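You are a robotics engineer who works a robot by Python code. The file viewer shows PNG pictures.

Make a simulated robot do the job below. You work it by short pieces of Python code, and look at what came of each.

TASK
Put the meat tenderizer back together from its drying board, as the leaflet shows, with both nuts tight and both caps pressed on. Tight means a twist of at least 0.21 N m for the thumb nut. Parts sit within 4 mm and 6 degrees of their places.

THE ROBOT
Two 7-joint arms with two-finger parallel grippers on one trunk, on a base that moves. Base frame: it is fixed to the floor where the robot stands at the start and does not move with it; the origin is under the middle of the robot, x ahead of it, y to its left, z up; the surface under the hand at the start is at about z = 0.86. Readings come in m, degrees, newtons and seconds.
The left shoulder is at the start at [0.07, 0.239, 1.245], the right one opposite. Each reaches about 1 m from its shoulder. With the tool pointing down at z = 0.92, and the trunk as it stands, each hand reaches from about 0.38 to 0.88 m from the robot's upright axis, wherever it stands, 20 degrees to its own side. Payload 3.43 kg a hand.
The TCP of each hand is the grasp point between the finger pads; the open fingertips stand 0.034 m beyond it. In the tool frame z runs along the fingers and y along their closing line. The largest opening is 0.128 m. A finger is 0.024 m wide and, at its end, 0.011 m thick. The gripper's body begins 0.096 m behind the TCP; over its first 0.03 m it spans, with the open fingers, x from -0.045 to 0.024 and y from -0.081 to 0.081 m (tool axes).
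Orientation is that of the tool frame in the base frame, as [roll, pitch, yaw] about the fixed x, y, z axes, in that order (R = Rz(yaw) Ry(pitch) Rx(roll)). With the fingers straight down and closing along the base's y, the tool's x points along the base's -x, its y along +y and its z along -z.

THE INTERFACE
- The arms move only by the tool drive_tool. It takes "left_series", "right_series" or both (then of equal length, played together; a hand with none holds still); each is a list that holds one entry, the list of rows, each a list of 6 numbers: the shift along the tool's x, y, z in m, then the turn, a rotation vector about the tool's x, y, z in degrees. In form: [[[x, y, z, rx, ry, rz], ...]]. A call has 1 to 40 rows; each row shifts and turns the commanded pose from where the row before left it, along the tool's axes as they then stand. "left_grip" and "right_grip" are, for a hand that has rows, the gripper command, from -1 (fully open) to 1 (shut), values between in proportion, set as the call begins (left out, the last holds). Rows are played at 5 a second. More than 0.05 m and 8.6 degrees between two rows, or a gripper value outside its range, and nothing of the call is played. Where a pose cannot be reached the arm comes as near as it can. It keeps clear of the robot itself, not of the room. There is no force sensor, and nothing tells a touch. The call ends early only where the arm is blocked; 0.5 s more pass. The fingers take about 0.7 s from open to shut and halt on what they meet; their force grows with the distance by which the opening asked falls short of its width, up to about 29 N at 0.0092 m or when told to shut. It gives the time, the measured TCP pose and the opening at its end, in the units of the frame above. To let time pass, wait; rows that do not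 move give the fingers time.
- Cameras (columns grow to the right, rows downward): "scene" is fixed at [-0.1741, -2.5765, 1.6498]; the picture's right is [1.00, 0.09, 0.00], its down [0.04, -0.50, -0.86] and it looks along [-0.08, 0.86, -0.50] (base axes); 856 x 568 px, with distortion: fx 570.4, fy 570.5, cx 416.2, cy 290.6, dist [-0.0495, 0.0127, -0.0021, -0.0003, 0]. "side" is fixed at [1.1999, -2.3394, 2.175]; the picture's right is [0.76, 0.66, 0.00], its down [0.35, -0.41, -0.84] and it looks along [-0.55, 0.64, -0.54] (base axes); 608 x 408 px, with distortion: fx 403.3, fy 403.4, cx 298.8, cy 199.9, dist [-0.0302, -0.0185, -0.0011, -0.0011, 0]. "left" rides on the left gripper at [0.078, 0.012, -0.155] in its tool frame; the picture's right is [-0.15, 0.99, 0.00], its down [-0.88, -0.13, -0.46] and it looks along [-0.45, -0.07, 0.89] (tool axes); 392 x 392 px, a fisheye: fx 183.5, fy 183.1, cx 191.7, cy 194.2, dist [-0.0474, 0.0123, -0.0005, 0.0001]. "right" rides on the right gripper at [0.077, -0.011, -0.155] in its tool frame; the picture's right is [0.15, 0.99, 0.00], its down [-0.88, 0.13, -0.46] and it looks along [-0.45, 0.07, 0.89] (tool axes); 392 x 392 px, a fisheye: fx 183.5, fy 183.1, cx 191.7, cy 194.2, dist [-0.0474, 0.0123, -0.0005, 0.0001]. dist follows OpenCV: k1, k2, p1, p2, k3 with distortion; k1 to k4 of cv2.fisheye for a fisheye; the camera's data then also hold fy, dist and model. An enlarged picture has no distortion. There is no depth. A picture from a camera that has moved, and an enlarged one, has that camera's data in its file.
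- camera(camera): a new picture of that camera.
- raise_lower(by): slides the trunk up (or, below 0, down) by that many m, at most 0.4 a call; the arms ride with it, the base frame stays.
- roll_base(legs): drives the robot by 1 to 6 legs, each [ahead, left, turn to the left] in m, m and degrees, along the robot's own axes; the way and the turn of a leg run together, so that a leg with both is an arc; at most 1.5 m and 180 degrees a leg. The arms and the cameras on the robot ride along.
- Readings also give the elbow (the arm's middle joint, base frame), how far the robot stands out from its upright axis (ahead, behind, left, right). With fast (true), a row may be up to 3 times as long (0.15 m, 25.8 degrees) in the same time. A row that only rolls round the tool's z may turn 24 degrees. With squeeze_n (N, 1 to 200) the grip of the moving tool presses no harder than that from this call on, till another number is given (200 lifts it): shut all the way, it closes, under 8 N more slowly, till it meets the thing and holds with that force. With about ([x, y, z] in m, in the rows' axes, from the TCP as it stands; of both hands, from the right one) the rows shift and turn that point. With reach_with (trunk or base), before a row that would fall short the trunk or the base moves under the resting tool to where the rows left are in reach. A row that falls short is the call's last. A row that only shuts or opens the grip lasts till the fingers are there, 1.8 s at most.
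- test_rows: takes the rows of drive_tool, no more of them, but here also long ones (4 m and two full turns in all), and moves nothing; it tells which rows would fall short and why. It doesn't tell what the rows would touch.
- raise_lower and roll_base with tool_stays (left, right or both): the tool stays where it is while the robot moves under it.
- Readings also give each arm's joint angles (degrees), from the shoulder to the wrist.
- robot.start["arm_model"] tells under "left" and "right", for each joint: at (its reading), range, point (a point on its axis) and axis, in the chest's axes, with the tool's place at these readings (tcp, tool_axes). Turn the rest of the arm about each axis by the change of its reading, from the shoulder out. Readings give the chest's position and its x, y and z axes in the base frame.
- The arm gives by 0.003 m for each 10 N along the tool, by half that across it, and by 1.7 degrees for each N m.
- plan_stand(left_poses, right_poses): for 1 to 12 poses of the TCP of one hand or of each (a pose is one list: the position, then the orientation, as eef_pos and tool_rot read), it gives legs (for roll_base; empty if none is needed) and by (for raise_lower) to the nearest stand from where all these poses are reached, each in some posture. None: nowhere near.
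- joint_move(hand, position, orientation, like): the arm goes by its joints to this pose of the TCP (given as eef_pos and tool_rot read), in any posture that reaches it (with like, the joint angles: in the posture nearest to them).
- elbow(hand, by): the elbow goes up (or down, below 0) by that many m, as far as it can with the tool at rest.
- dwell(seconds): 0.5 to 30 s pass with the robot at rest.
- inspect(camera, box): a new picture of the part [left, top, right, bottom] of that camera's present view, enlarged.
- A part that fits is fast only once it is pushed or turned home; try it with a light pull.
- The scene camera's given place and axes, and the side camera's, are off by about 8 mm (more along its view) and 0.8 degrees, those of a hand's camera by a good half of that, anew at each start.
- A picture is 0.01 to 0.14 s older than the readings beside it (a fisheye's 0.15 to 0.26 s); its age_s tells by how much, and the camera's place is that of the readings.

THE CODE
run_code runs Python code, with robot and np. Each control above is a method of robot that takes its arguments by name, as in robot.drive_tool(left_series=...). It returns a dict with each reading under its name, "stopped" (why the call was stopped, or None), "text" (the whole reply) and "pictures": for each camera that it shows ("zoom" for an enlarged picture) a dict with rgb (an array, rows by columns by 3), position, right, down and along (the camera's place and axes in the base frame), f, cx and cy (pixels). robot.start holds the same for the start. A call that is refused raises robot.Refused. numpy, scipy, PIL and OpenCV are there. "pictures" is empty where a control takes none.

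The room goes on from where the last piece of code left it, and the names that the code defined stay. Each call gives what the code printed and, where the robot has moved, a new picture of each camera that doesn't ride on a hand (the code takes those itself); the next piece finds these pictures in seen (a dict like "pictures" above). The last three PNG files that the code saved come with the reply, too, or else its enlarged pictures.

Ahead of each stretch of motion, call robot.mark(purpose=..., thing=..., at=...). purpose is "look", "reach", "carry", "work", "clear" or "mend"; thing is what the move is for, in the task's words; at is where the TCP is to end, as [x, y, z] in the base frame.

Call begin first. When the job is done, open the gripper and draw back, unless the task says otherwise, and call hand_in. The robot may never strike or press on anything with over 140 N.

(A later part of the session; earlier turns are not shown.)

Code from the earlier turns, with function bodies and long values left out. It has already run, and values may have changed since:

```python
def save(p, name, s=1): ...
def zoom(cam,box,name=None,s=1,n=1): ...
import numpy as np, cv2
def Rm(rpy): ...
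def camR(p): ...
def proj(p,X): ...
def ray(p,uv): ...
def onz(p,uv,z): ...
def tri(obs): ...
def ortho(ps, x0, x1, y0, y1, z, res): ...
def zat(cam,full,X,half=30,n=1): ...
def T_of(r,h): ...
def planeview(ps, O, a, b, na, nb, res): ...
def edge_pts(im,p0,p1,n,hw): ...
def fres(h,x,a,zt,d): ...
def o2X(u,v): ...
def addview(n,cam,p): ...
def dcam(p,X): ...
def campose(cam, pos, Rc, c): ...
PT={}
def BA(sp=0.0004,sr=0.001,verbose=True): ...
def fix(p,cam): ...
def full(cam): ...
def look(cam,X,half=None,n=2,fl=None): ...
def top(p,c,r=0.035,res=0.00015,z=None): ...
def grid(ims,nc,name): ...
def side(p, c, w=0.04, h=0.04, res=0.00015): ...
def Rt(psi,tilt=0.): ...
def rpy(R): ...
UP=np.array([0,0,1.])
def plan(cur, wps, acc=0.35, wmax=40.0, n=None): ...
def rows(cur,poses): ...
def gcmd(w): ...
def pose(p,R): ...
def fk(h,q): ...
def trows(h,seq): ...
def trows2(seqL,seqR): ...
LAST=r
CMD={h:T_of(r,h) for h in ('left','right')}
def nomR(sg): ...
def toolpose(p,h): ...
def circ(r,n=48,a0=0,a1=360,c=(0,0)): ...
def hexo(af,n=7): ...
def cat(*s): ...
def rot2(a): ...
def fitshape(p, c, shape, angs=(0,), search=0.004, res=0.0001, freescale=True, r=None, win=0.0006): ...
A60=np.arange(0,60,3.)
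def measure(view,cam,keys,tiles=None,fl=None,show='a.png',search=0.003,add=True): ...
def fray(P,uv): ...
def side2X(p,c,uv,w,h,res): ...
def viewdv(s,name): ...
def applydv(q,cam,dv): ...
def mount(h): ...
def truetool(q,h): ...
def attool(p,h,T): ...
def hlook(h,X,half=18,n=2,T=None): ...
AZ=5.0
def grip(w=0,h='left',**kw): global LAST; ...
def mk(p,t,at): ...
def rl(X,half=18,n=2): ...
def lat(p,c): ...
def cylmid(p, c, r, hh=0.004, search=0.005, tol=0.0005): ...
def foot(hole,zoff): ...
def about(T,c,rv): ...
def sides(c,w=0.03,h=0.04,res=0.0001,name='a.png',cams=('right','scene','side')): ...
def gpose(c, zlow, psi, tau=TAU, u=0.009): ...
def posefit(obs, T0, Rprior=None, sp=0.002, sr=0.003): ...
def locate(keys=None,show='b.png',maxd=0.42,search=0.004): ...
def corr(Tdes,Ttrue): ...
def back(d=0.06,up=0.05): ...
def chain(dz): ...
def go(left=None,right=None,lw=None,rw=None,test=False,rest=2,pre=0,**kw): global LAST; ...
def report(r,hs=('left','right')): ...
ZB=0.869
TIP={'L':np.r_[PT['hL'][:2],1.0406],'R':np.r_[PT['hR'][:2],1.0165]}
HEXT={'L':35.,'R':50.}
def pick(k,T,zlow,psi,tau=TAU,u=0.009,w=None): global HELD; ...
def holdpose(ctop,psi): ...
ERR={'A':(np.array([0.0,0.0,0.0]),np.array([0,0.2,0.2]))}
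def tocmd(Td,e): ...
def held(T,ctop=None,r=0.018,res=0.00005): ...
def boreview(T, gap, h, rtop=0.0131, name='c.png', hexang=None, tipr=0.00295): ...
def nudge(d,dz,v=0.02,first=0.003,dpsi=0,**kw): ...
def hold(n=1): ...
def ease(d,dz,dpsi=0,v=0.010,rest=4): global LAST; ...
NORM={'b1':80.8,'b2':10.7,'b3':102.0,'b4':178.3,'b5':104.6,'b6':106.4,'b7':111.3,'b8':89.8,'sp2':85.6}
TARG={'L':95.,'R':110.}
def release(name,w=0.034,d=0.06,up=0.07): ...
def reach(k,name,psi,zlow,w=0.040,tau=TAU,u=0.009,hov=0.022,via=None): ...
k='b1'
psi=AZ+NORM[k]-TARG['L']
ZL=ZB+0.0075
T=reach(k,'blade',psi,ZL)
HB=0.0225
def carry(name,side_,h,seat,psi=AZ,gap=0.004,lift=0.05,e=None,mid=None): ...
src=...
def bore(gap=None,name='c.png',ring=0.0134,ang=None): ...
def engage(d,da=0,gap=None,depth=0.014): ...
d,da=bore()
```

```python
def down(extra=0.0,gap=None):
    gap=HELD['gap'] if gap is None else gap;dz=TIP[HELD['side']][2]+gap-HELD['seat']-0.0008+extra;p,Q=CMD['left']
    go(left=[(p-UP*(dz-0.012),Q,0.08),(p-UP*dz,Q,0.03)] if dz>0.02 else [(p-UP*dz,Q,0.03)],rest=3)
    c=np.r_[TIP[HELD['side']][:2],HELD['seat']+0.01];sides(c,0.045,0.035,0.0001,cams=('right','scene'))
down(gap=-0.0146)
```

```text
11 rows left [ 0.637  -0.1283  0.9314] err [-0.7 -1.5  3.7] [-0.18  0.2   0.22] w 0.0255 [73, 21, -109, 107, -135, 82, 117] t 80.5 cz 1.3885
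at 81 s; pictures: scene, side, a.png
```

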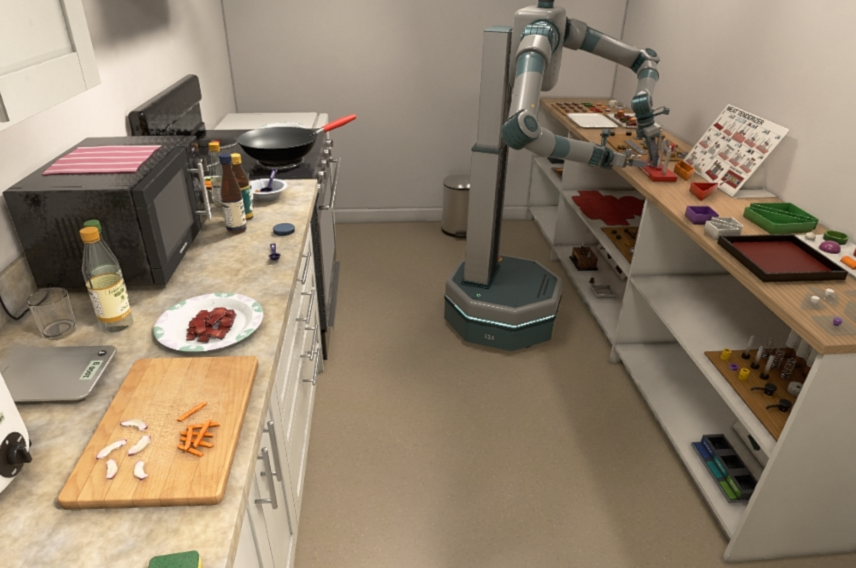

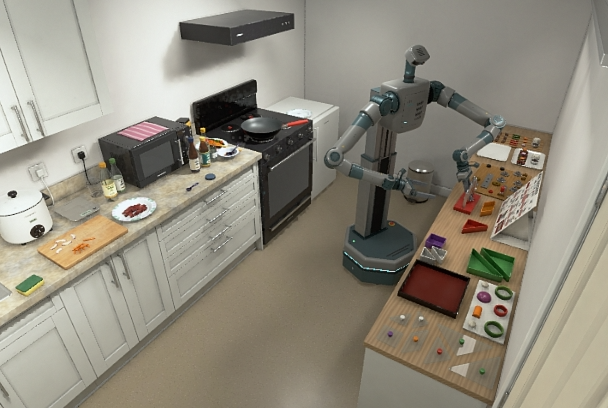

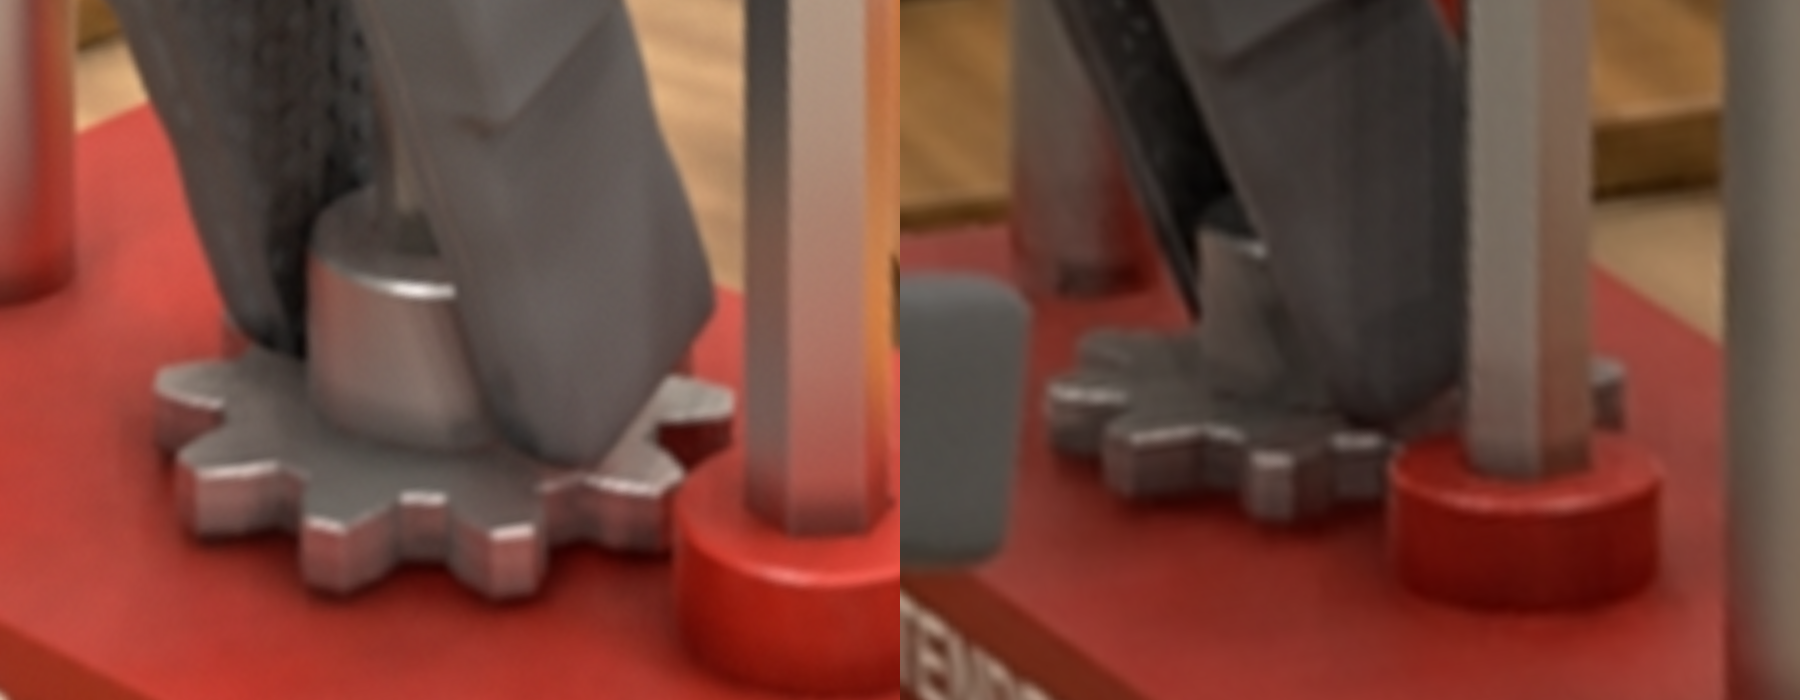

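```python
ERR['L']=(np.array([0.0005,-0.0012,0.0030]),np.array([-0.05,0.28,0.2]))
ERR['R']=(np.array([0.0005,-0.0004,0.0016]),np.array([0,0.22,0.2]))
ERR['B']=(np.array([-0.0008,-0.0002,0.0013]),np.array([0,0.4,0.25]))
ZL=ZB+0.0080
def overview(name='b.png'): sides((PT['hR']+PT['hL'])/2+[0,0,0.075],0.07,0.1,0.0002,name=name,cams=('right','scene'))
def gapview(): sides(TIP[HELD['side']],0.04,0.03,0.0001,cams=('right','scene'))
def fetch(k,side_,seat,prev='blade',name='blade',h=HB,zlow=None,pp=AZ,**kw):
    release(prev)
    psi=pp+NORM[k]-TARG[side_];zlow=zlow or ZL
    T=reach(k,name,psi,zlow,**kw); overview()
    e=T[0]-CMD['left'][0]
    if np.abs(e).max()>0.005: raise RuntimeError('far off')
    pick(k,T,zlow,psi)
    w=LAST['left_gripper_width']
    if not 0.024<w<0.0275: raise RuntimeError('grip')
    carry(name,side_,h,seat,psi=pp,e=ERR[side_])
    d,da=bore();gapview();return d,da
Z0_=0.8858;HS=0.0113
d,da=fetch('b6','R',Z0_+HS)
```

```text
grip 0.0335 None 81.5
5 rows left [ 0.5772 -0.132   1.    ] err [-0.7 -0.2  2.3] [-0.18  0.2   0.12] w 0.0335 [77, 19, -105, 120, -130, 93, 125] t 82.9 cz 1.3901
15 rows left [0.7079 0.2656 0.9339] err [-1.2 -1.5  0.3] [-0.27  0.39  0.33] w 0.0398 [82, 70, -120, 112, -138, 48, 82] t 87.5 cz 1.3857
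locate ['b2', 'b3', 'b5', 'b6', 'b7', 'b8', 'g2', 'sp2', 'crank', 'ph3', 'ph1'] true-cmd [-1.72  0.04  0.7 ] [-0.25  0.27  0.3 ] sd [0.1  0.09 0.13] max 0.4 | read [-1.7 -0.5 -0.2]
3 rows left [0.7072 0.2645 0.9122] err [-2.8 -2.4 -0. ] [-0.52  0.26  0.38] w 0.0398 [79, 69, -120, 110, -140, 47, 84] t 88.6 cz 1.3857
grip 0.0252 None 89.1
18 rows left [ 0.6404 -0.1742  1.0665] err [-1.  -1.5  3.6] [-0.29  0.4  -0.02] w 0.0252 [88, 16, -105, 111, -118, 86, 118] t 94.3 cz 1.3867
ring [0.61 0.12] sc 0.999 inl 0.96 | bore [0.6  0.16] ang 49.5 sc 1.001 inl 1.00
tip-bore [-0.4   1.04] sc 1.035 inl 0.79 | hex-bore [-0.38  1.08] ang 50.7 inl 0.79
at 94 s; pictures: scene, side, b.png, c.png, a.png
```

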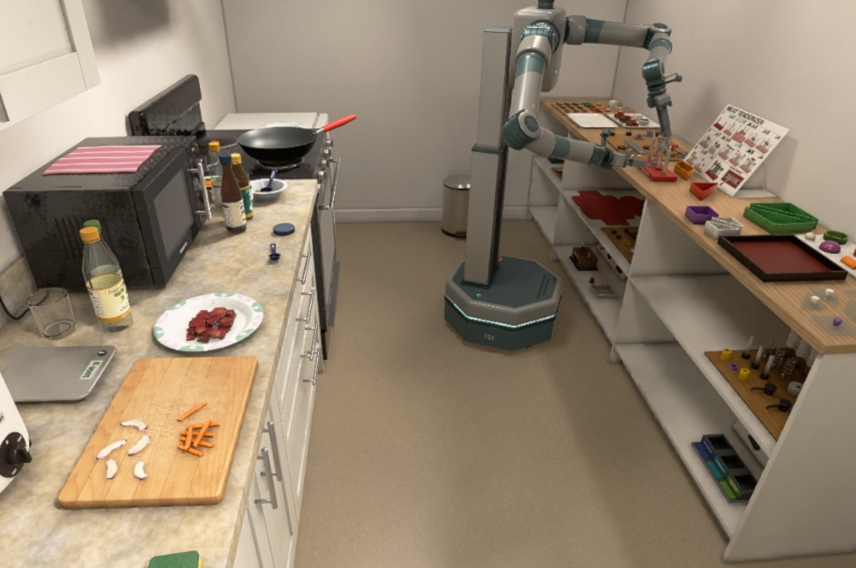

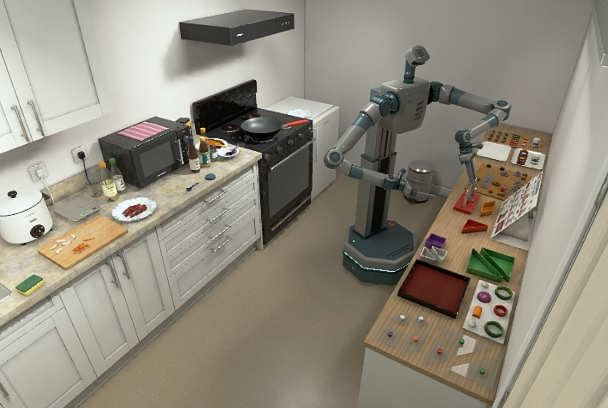

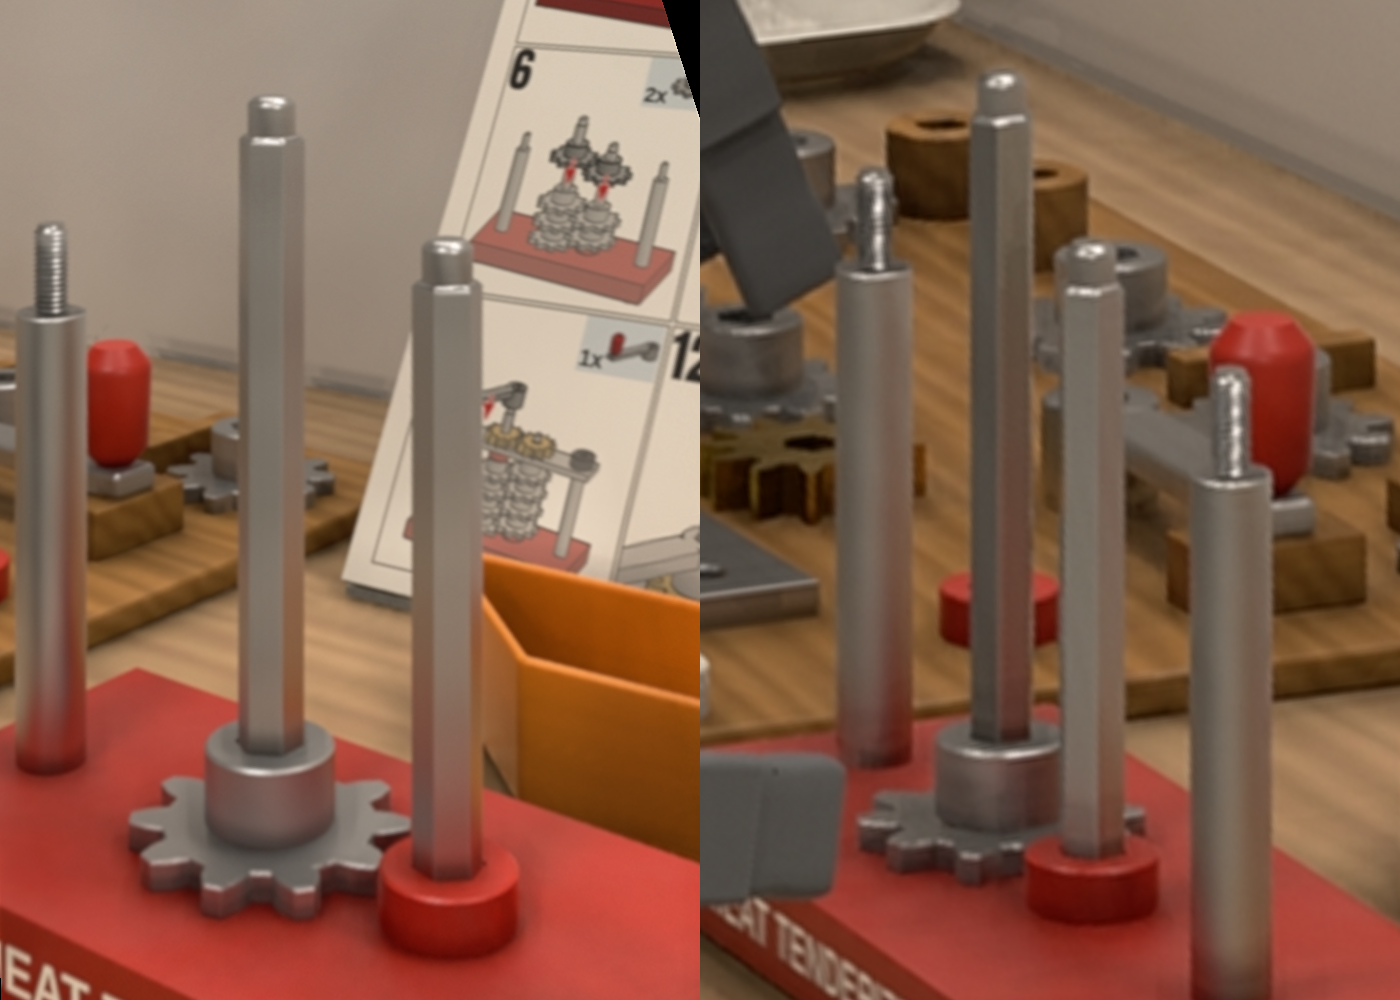

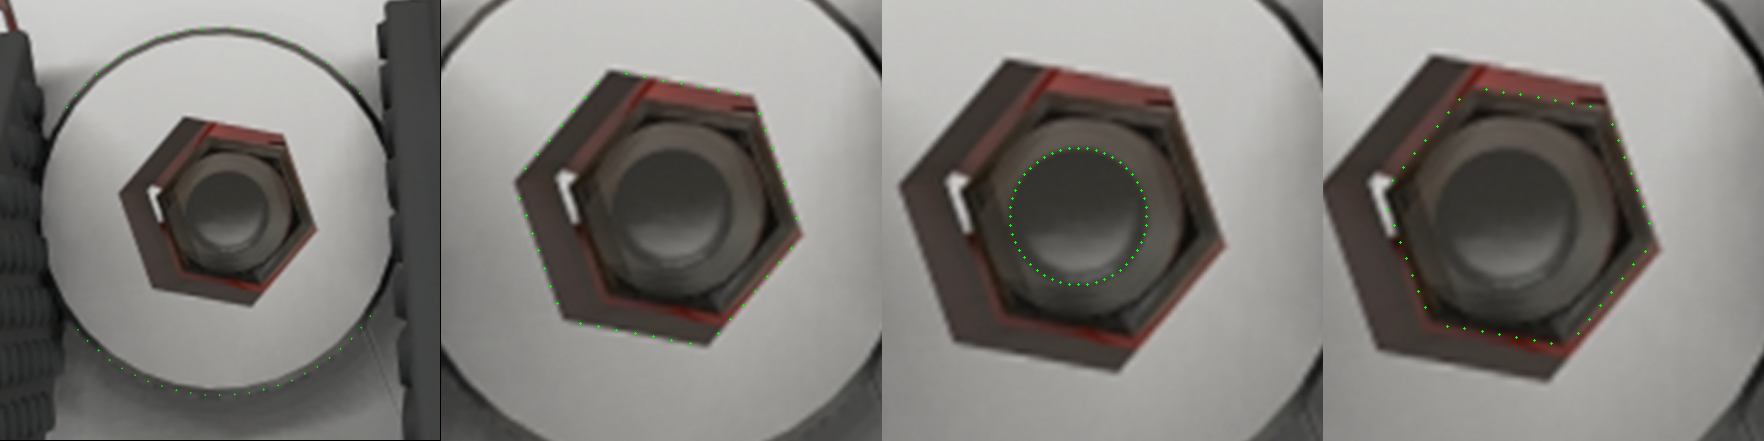

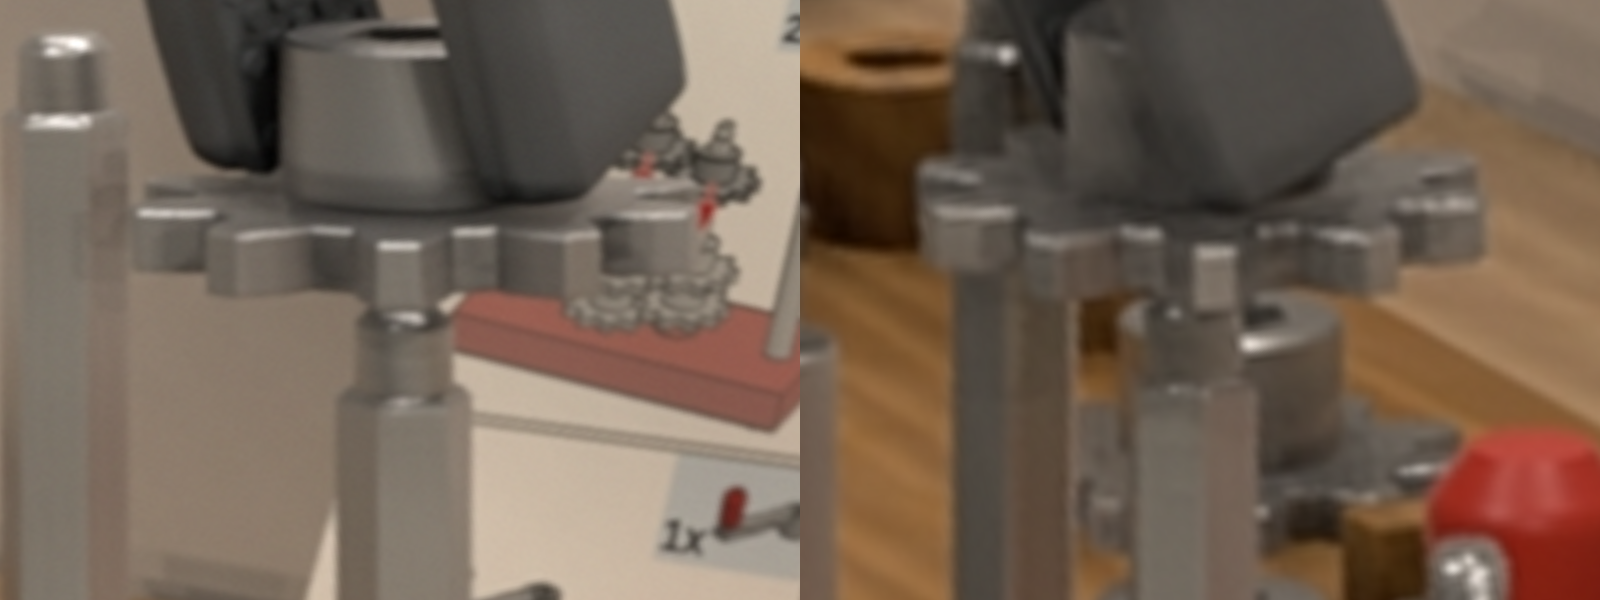

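```python
def rimg(c,w=0.04,h=0.04): return side(rl(c,22,2),c,w,h,0.0001)
def put(d,da=0,gap=None,depth=0.014,extra=0.0,hw=200):
    gap=HELD['gap'] if gap is None else gap;c=TIP[HELD['side']]+UP*0.004
    A=rimg(c);engage(d,da,gap,depth);Bm=rimg(c)
    v0=int(400-(gap-0.004)*1e4);tp=A[max(v0-int(HELD['h']*1e4)-20,0):v0-15,400-hw:400+hw]
    m=cv2.matchTemplate(Bm,tp,cv2.TM_CCOEFF_NORMED);_,mv,_,loc=cv2.minMaxLoc(m)
    moved=(loc[1]-max(v0-int(HELD['h']*1e4)-20,0))*1e-4
    print('sank %.1f of %.1f mm, match %.2f'%(moved*1e3,(gap-HELD['gap'])*1e3,mv))
    if moved<gap-HELD['gap']-0.0018 or mv<0.6:
        grid([A,Bm],2,'a.png');bore();raise RuntimeError('not on')
    down(extra)
put(d,0.5,0.005)
```

```text
left [ 0.6417 -0.1737  1.0468] err [ 0.7 -2.   2.9] [-0.3   0.49 -0.02] w 0.0252 [88, 16, -107, 110, -119, 84, 119] t 96.6 cz 1.3862
sank 19.4 of 19.0 mm, match 0.90
9 rows left [ 0.6408 -0.1727  0.9414] err [-0.2 -1.   2.1] [-0.29  0.39 -0.02] w 0.0252 [78, 14, -111, 103, -130, 80, 120] t 99.1 cz 1.3862
at 99 s; pictures: scene, side, a.png
```

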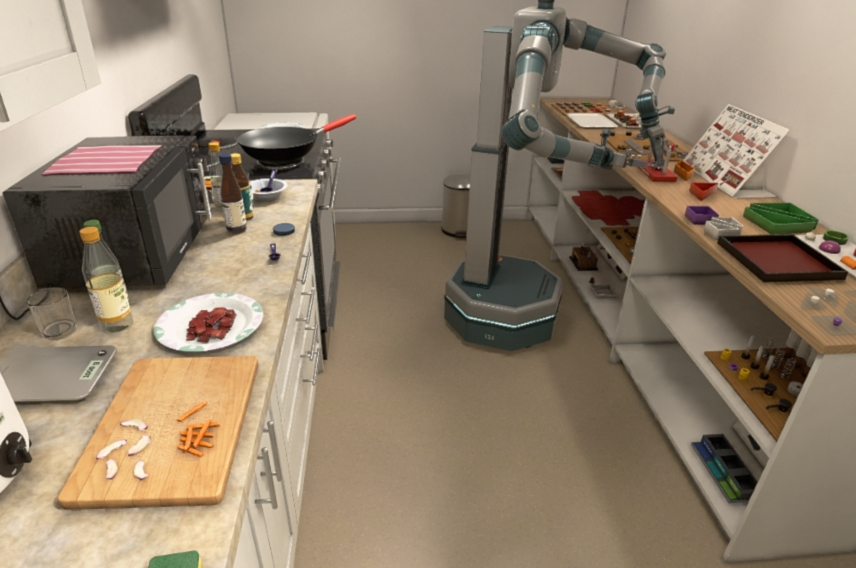

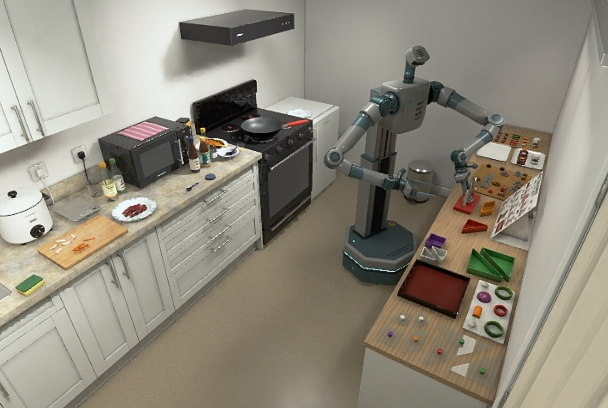

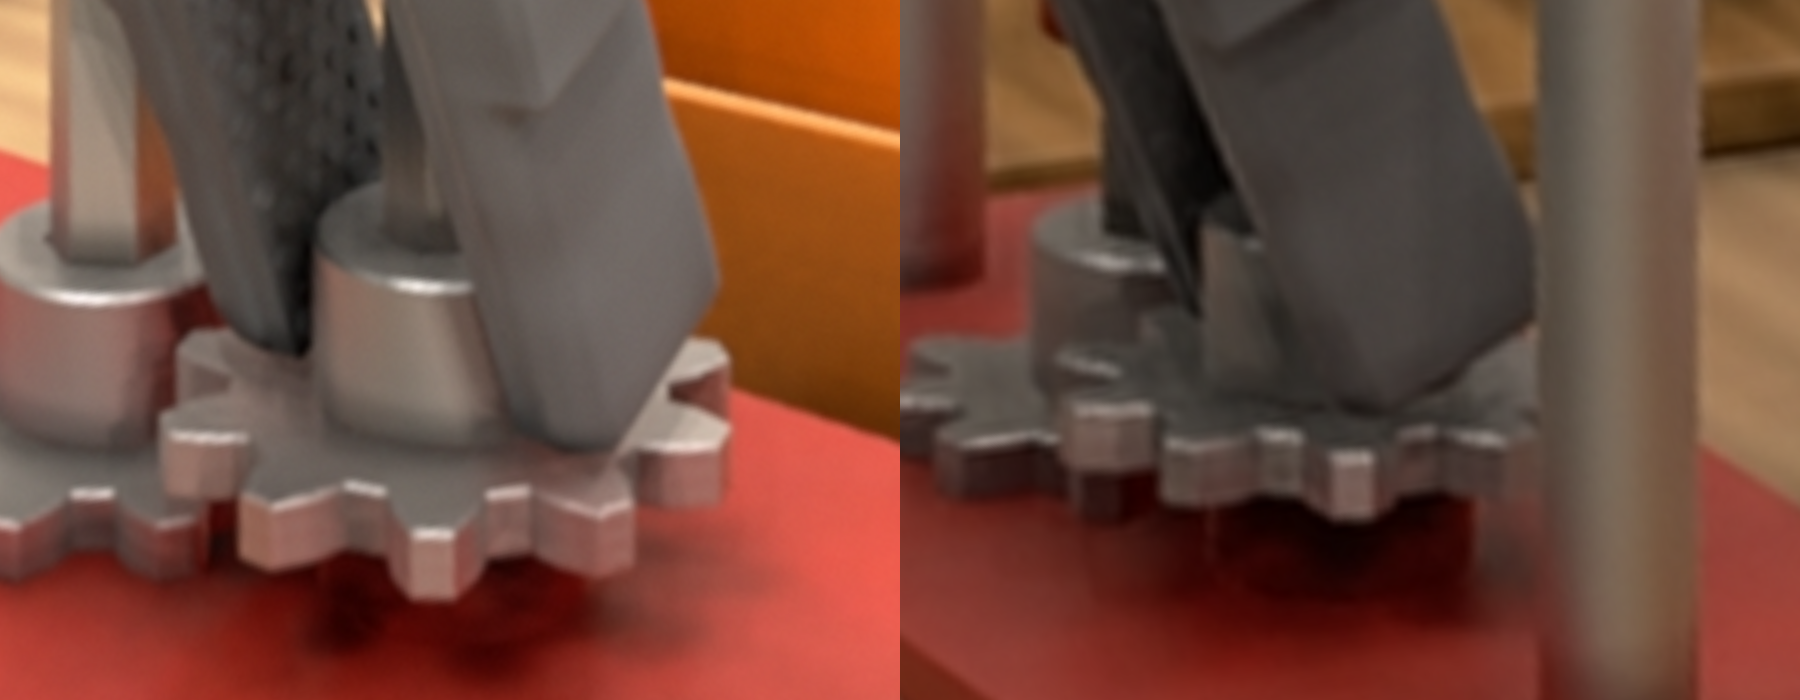

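```python
ERR['R']=(np.array([0.0004,-0.0012,0.0024]),np.array([-0.15,0.3,0.1]))
d,da=fetch('b3','L',Z0_+HB)
```

```text
grip 0.034 None 100.0
5 rows left [ 0.5816 -0.1793  1.013 ] err [ 0.3 -2.1  3.7] [-0.3   0.49 -0.02] w 0.034 [82, 12, -108, 115, -124, 89, 128] t 101.4 cz 1.3893
20 rows left [0.7658 0.4258 0.9335] err [-3.   0.7 -0.1] [-0.32  0.13  0.09] w 0.0402 [81, 76, -119, 91, -120, 37, 63] t 106.9 cz 1.3913
locate ['b3', 'b5', 'b7', 'g2'] true-cmd [-3.16  1.45 -0.31] [-0.25  0.05  0.2 ] sd [0.14 0.14 0.42] max 0.3 | read [-2.7  0.4 -0.4]
3 rows left [0.768  0.4232 0.9137] err [-3.1 -0.3  0.5] [-0.6   0.39  0.18] w 0.0402 [79, 74, -119, 88, -120, 35, 64] t 107.8 cz 1.3913
grip 0.0256 None 108.6
19 rows left [ 0.638 -0.128  1.088] err [ 0.5 -1.   2.3] [-0.22  0.16  0.32] w 0.0256 [89, 23, -104, 118, -119, 88, 118] t 114.2 cz 1.3958
ring [0.34 0.07] sc 0.997 inl 0.88 | bore [0.32 0.11] ang 34.4 sc 0.999 inl 0.98
tip-bore [1.05 2.17] sc 1.012 inl 0.54 | hex-bore [-0.3   0.16] ang 34.6 inl 0.79
at 114 s; pictures: scene, side, b.png, c.png, a.png
```

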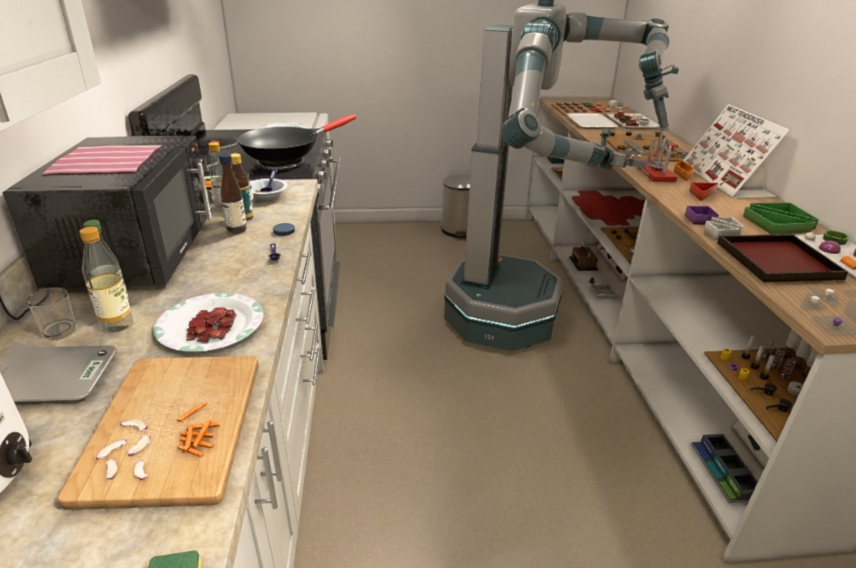

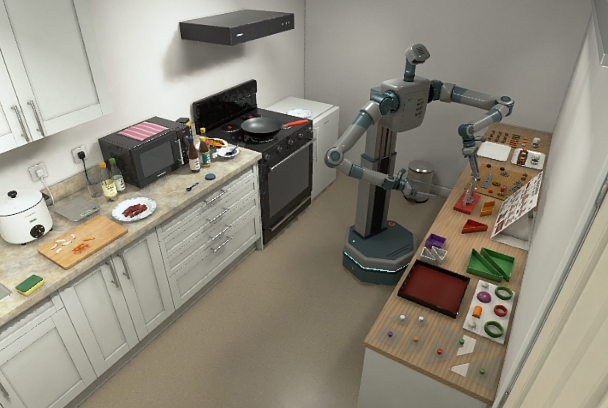

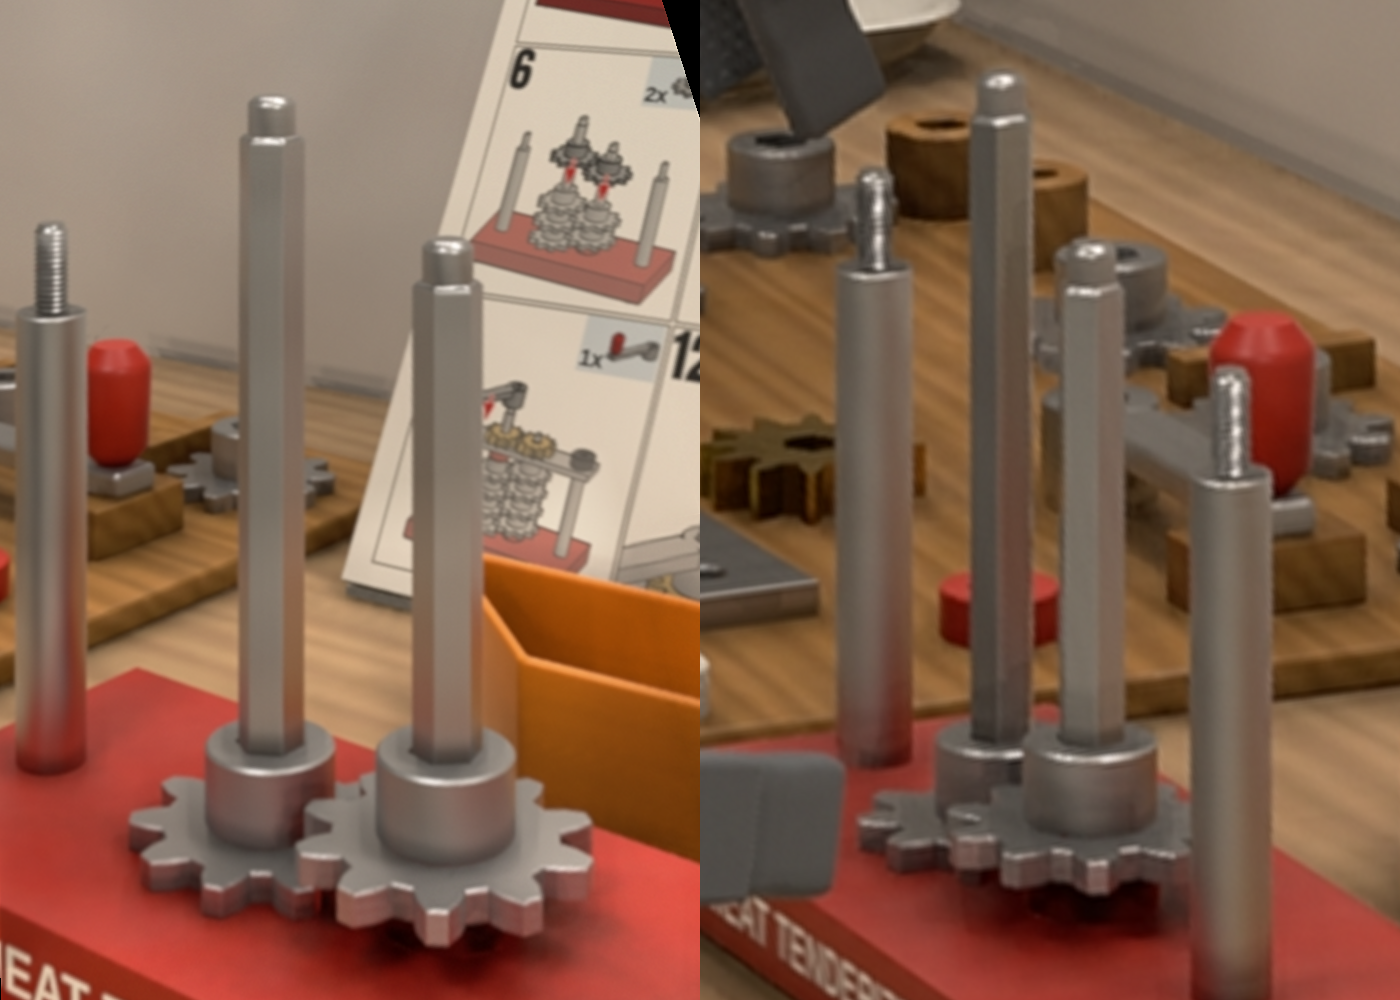

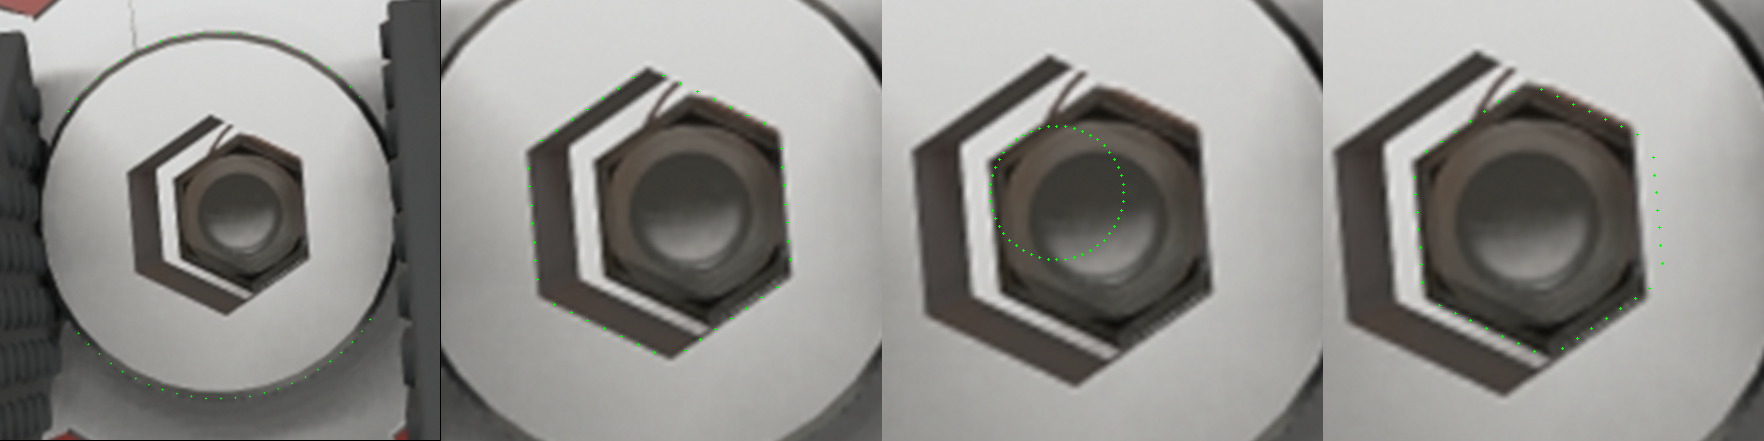

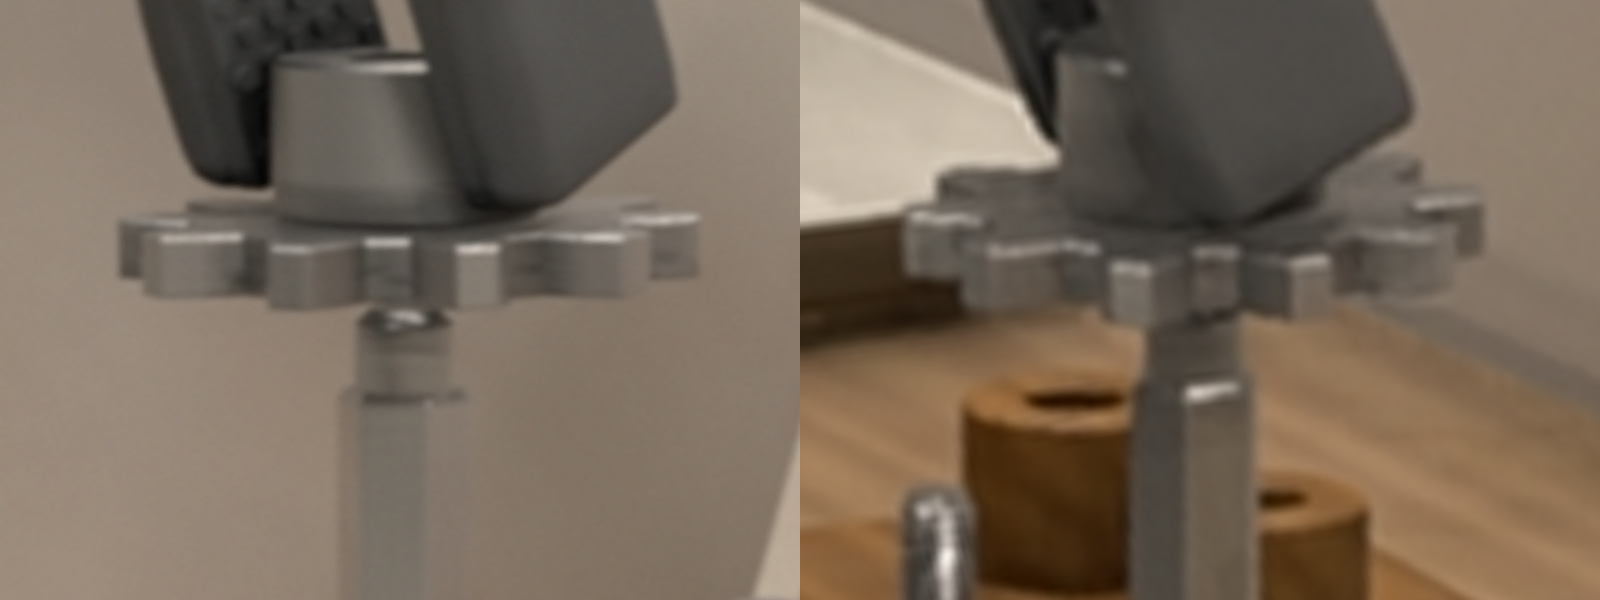

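```python
import inspect as _i
def bore(gap=None,name='c.png',ring=0.0134,ang=None):
    gap=HELD['gap'] if gap is None else gap;T=CMD['left'];h=HELD['h'];pp=HELD['pp']
    c=T[0]+T[1]@HELD['c'];p=hlook('left',c,16,4,T=T);s='';vis=[]
    b=fitshape(p,c,hexo(0.0127),A60,search=0.002,res=0.00005,r=0.011,win=0.00015);bc,ba=b['c'],b['ang']
    if ring:
        f=fitshape(p,c-UP*0.0004,cat(circ(ring,24,pp-55,pp+55),circ(ring,24,pp+125,pp+235)),search=0.002,res=0.00005,r=0.016,win=0.00012)
        vis=[cv2.resize(f['vis'],(440,440))];s='ring %s sc %.3f inl %.2f'%(((f['c']-c)[:2]*1e3).round(2),f['scale'],f['inl'])
        if b['inl']<0.85 or abs(b['scale']-1)>0.015: bc=f['c']+UP*0.0004;ba=ang if ang is not None else HEXT[HELD['side']]
    o=p['position'];Nn=np.array([[np.cos(a),np.sin(a)] for a in np.radians(ba+60*np.arange(6))])
    def mask(X):
        m=np.ones(X.shape[:2],bool)
        for z in (c[2],c[2]-h):
            if z>X[0,0,2]:
                Y=o+(X-o)*((z-o[2])/(X[...,2:]-o[2]));m&=((Y[...,:2]-bc[:2])@Nn.T).max(-1)<0.0061
        return m
    ct=c-UP*(h+gap)
    hx=fitshape(p,ct-UP*0.0097,hexo(0.012),np.arange(-12,13,2.)+HEXT[HELD['side']],search=0.003,res=0.00005,r=0.011,win=0.00015,mask=mask,freescale=False)
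    g=fitshape(p,hx['c']+UP*0.0094,circ(0.0034),search=0.0008,res=0.00005,r=0.011,win=0.00015,mask=mask)
    print(s,'| bore',((b['c']-c)[:2]*1e3).round(2),'ang %.1f sc %.3f inl %.2f'%(b['ang'],b['scale'],b['inl']))
    d=(hx['c']-bc)[:2]
    print('tip-bore',((g['c']-bc)[:2]*1e3).round(2),'sc %.3f inl %.2f'%(g['scale'],g['inl']),'| hex-bore',(d*1e3).round(2),'ang %.1f inl %.2f'%(hx['ang'],hx['inl']))
    grid(vis+[b['vis'],g['vis'],hx['vis']],4,name);return d,(hx['ang']-ba+30)%60-30
put(d,0.3,0.0032)
```

```text
left [ 0.6381 -0.1274  1.0702] err [ 0.9 -0.5  1.7] [-0.22  0.16 -0.08] w 0.0256 [87, 22, -105, 117, -121, 87, 118] t 116.6 cz 1.3958
sank 18.1 of 17.2 mm, match 0.91
10 rows left [ 0.6358 -0.1272  0.9536] err [-1.4 -0.3  2.6] [-0.22  0.16 -0.08] w 0.0256 [77, 20, -111, 109, -132, 81, 120] t 119.2 cz 1.3924
at 119 s; pictures: scene, side, a.png
```

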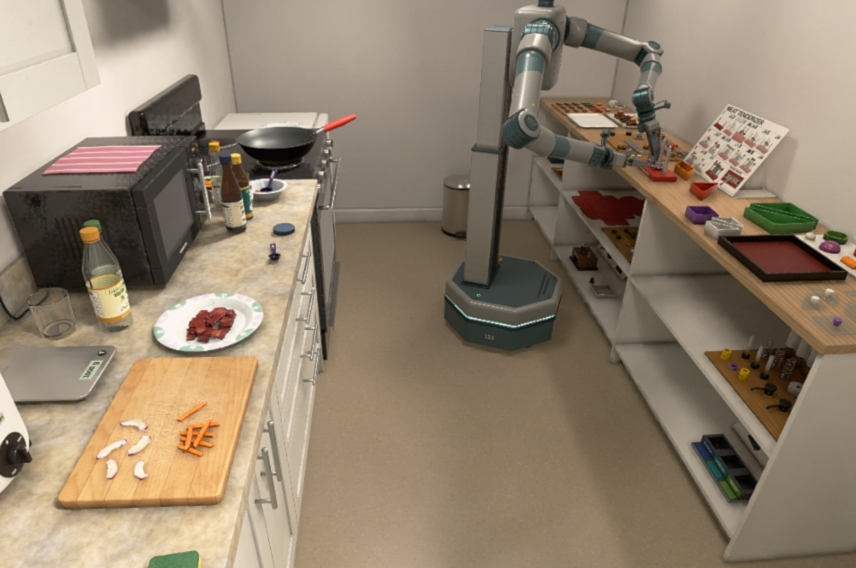

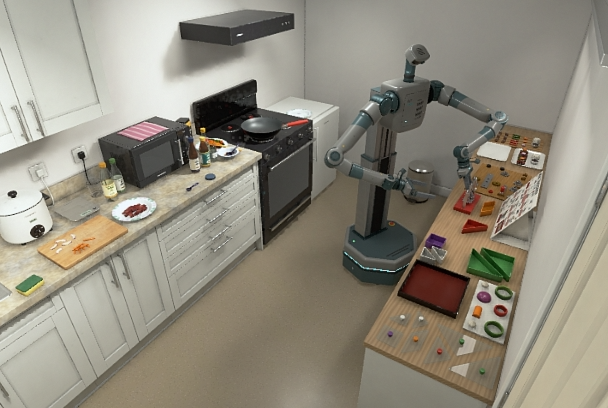

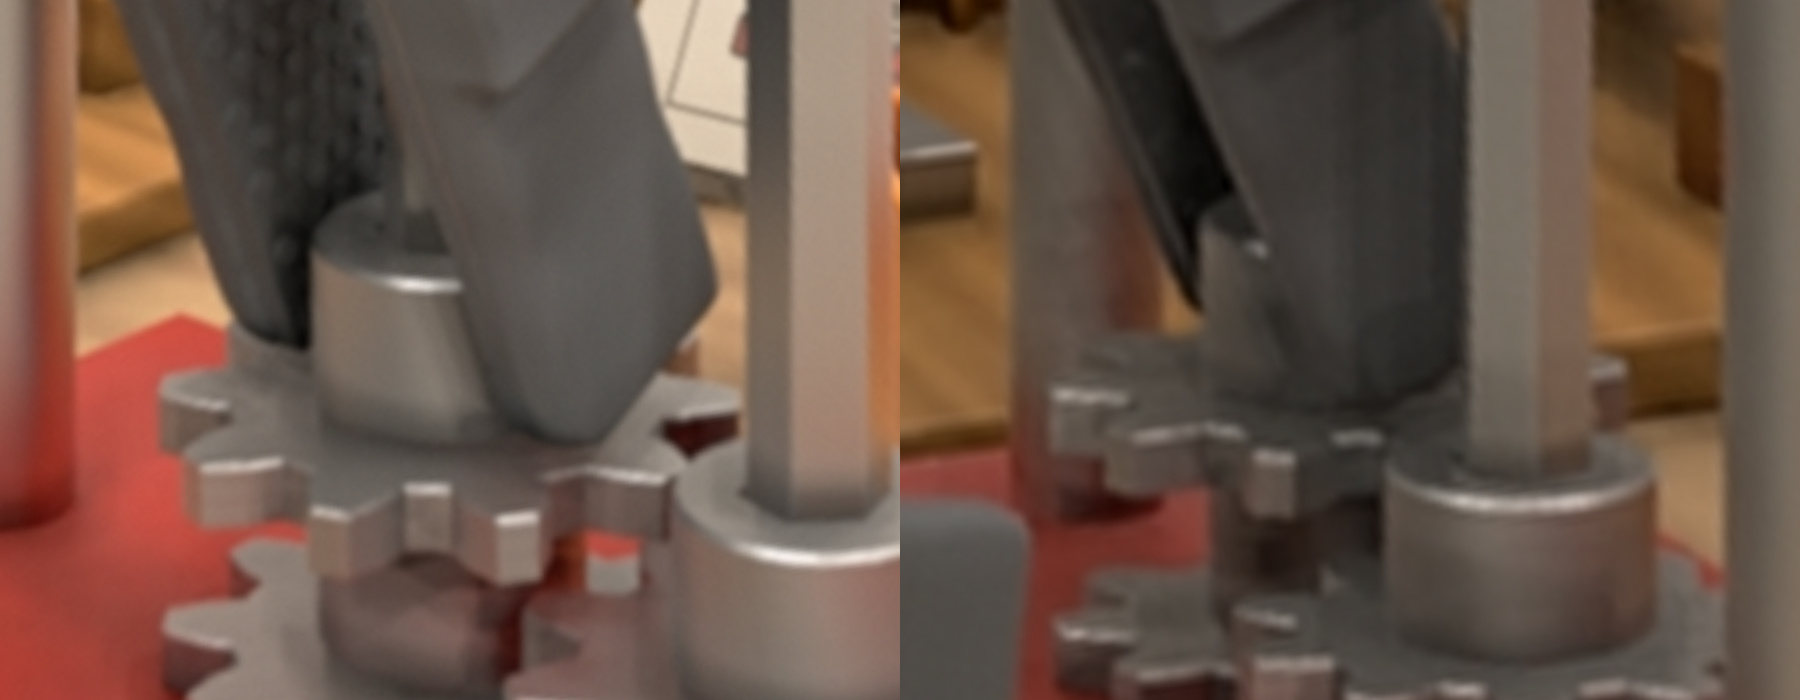

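```python
d,da=fetch('b7','R',Z0_+HS+HB)
```

```text
grip 0.0336 None 120.0
5 rows left [ 0.5787 -0.1343  1.0237] err [ 1.3 -2.1  2.7] [-0.13  0.17  0.56] w 0.0336 [82, 18, -108, 121, -126, 91, 128] t 121.4 cz 1.3919
16 rows left [0.8065 0.2945 0.9335] err [-2.1  0.8 -0.1] [-0.26  0.27  0.33] w 0.0395 [86, 63, -123, 93, -123, 42, 73] t 126.2 cz 1.3849
locate ['b5', 'b7', 'b8', 'crank'] true-cmd [-1.99  1.58  0.88] [-0.18  0.19  0.32] sd [0.15 0.13 0.37] max 0.4 | read [-1.1  1.7  0.1]
3 rows left [0.8071 0.2902 0.9129] err [-2.7 -1.7  0.8] [-0.44  0.06  0.4 ] w 0.0395 [83, 61, -122, 90, -125, 40, 74] t 127.4 cz 1.3849
grip 0.0247 None 127.9
19 rows left [ 0.6418 -0.1737  1.0662] err [ 0.3 -1.8  4. ] [-0.25  0.39  0.06] w 0.0247 [91, 15, -109, 110, -117, 83, 120] t 133.3 cz 1.3901
ring [0. 0.] sc 1.000 inl 0.67 | bore [-0.11  0.06] ang 49.9 sc 1.002 inl 0.93
tip-bore [-0.7   0.52] sc 1.000 inl 0.85 | hex-bore [-0.7   0.52] ang 50.0 inl 0.52
at 133 s; pictures: scene, side, b.png, c.png, a.png
```

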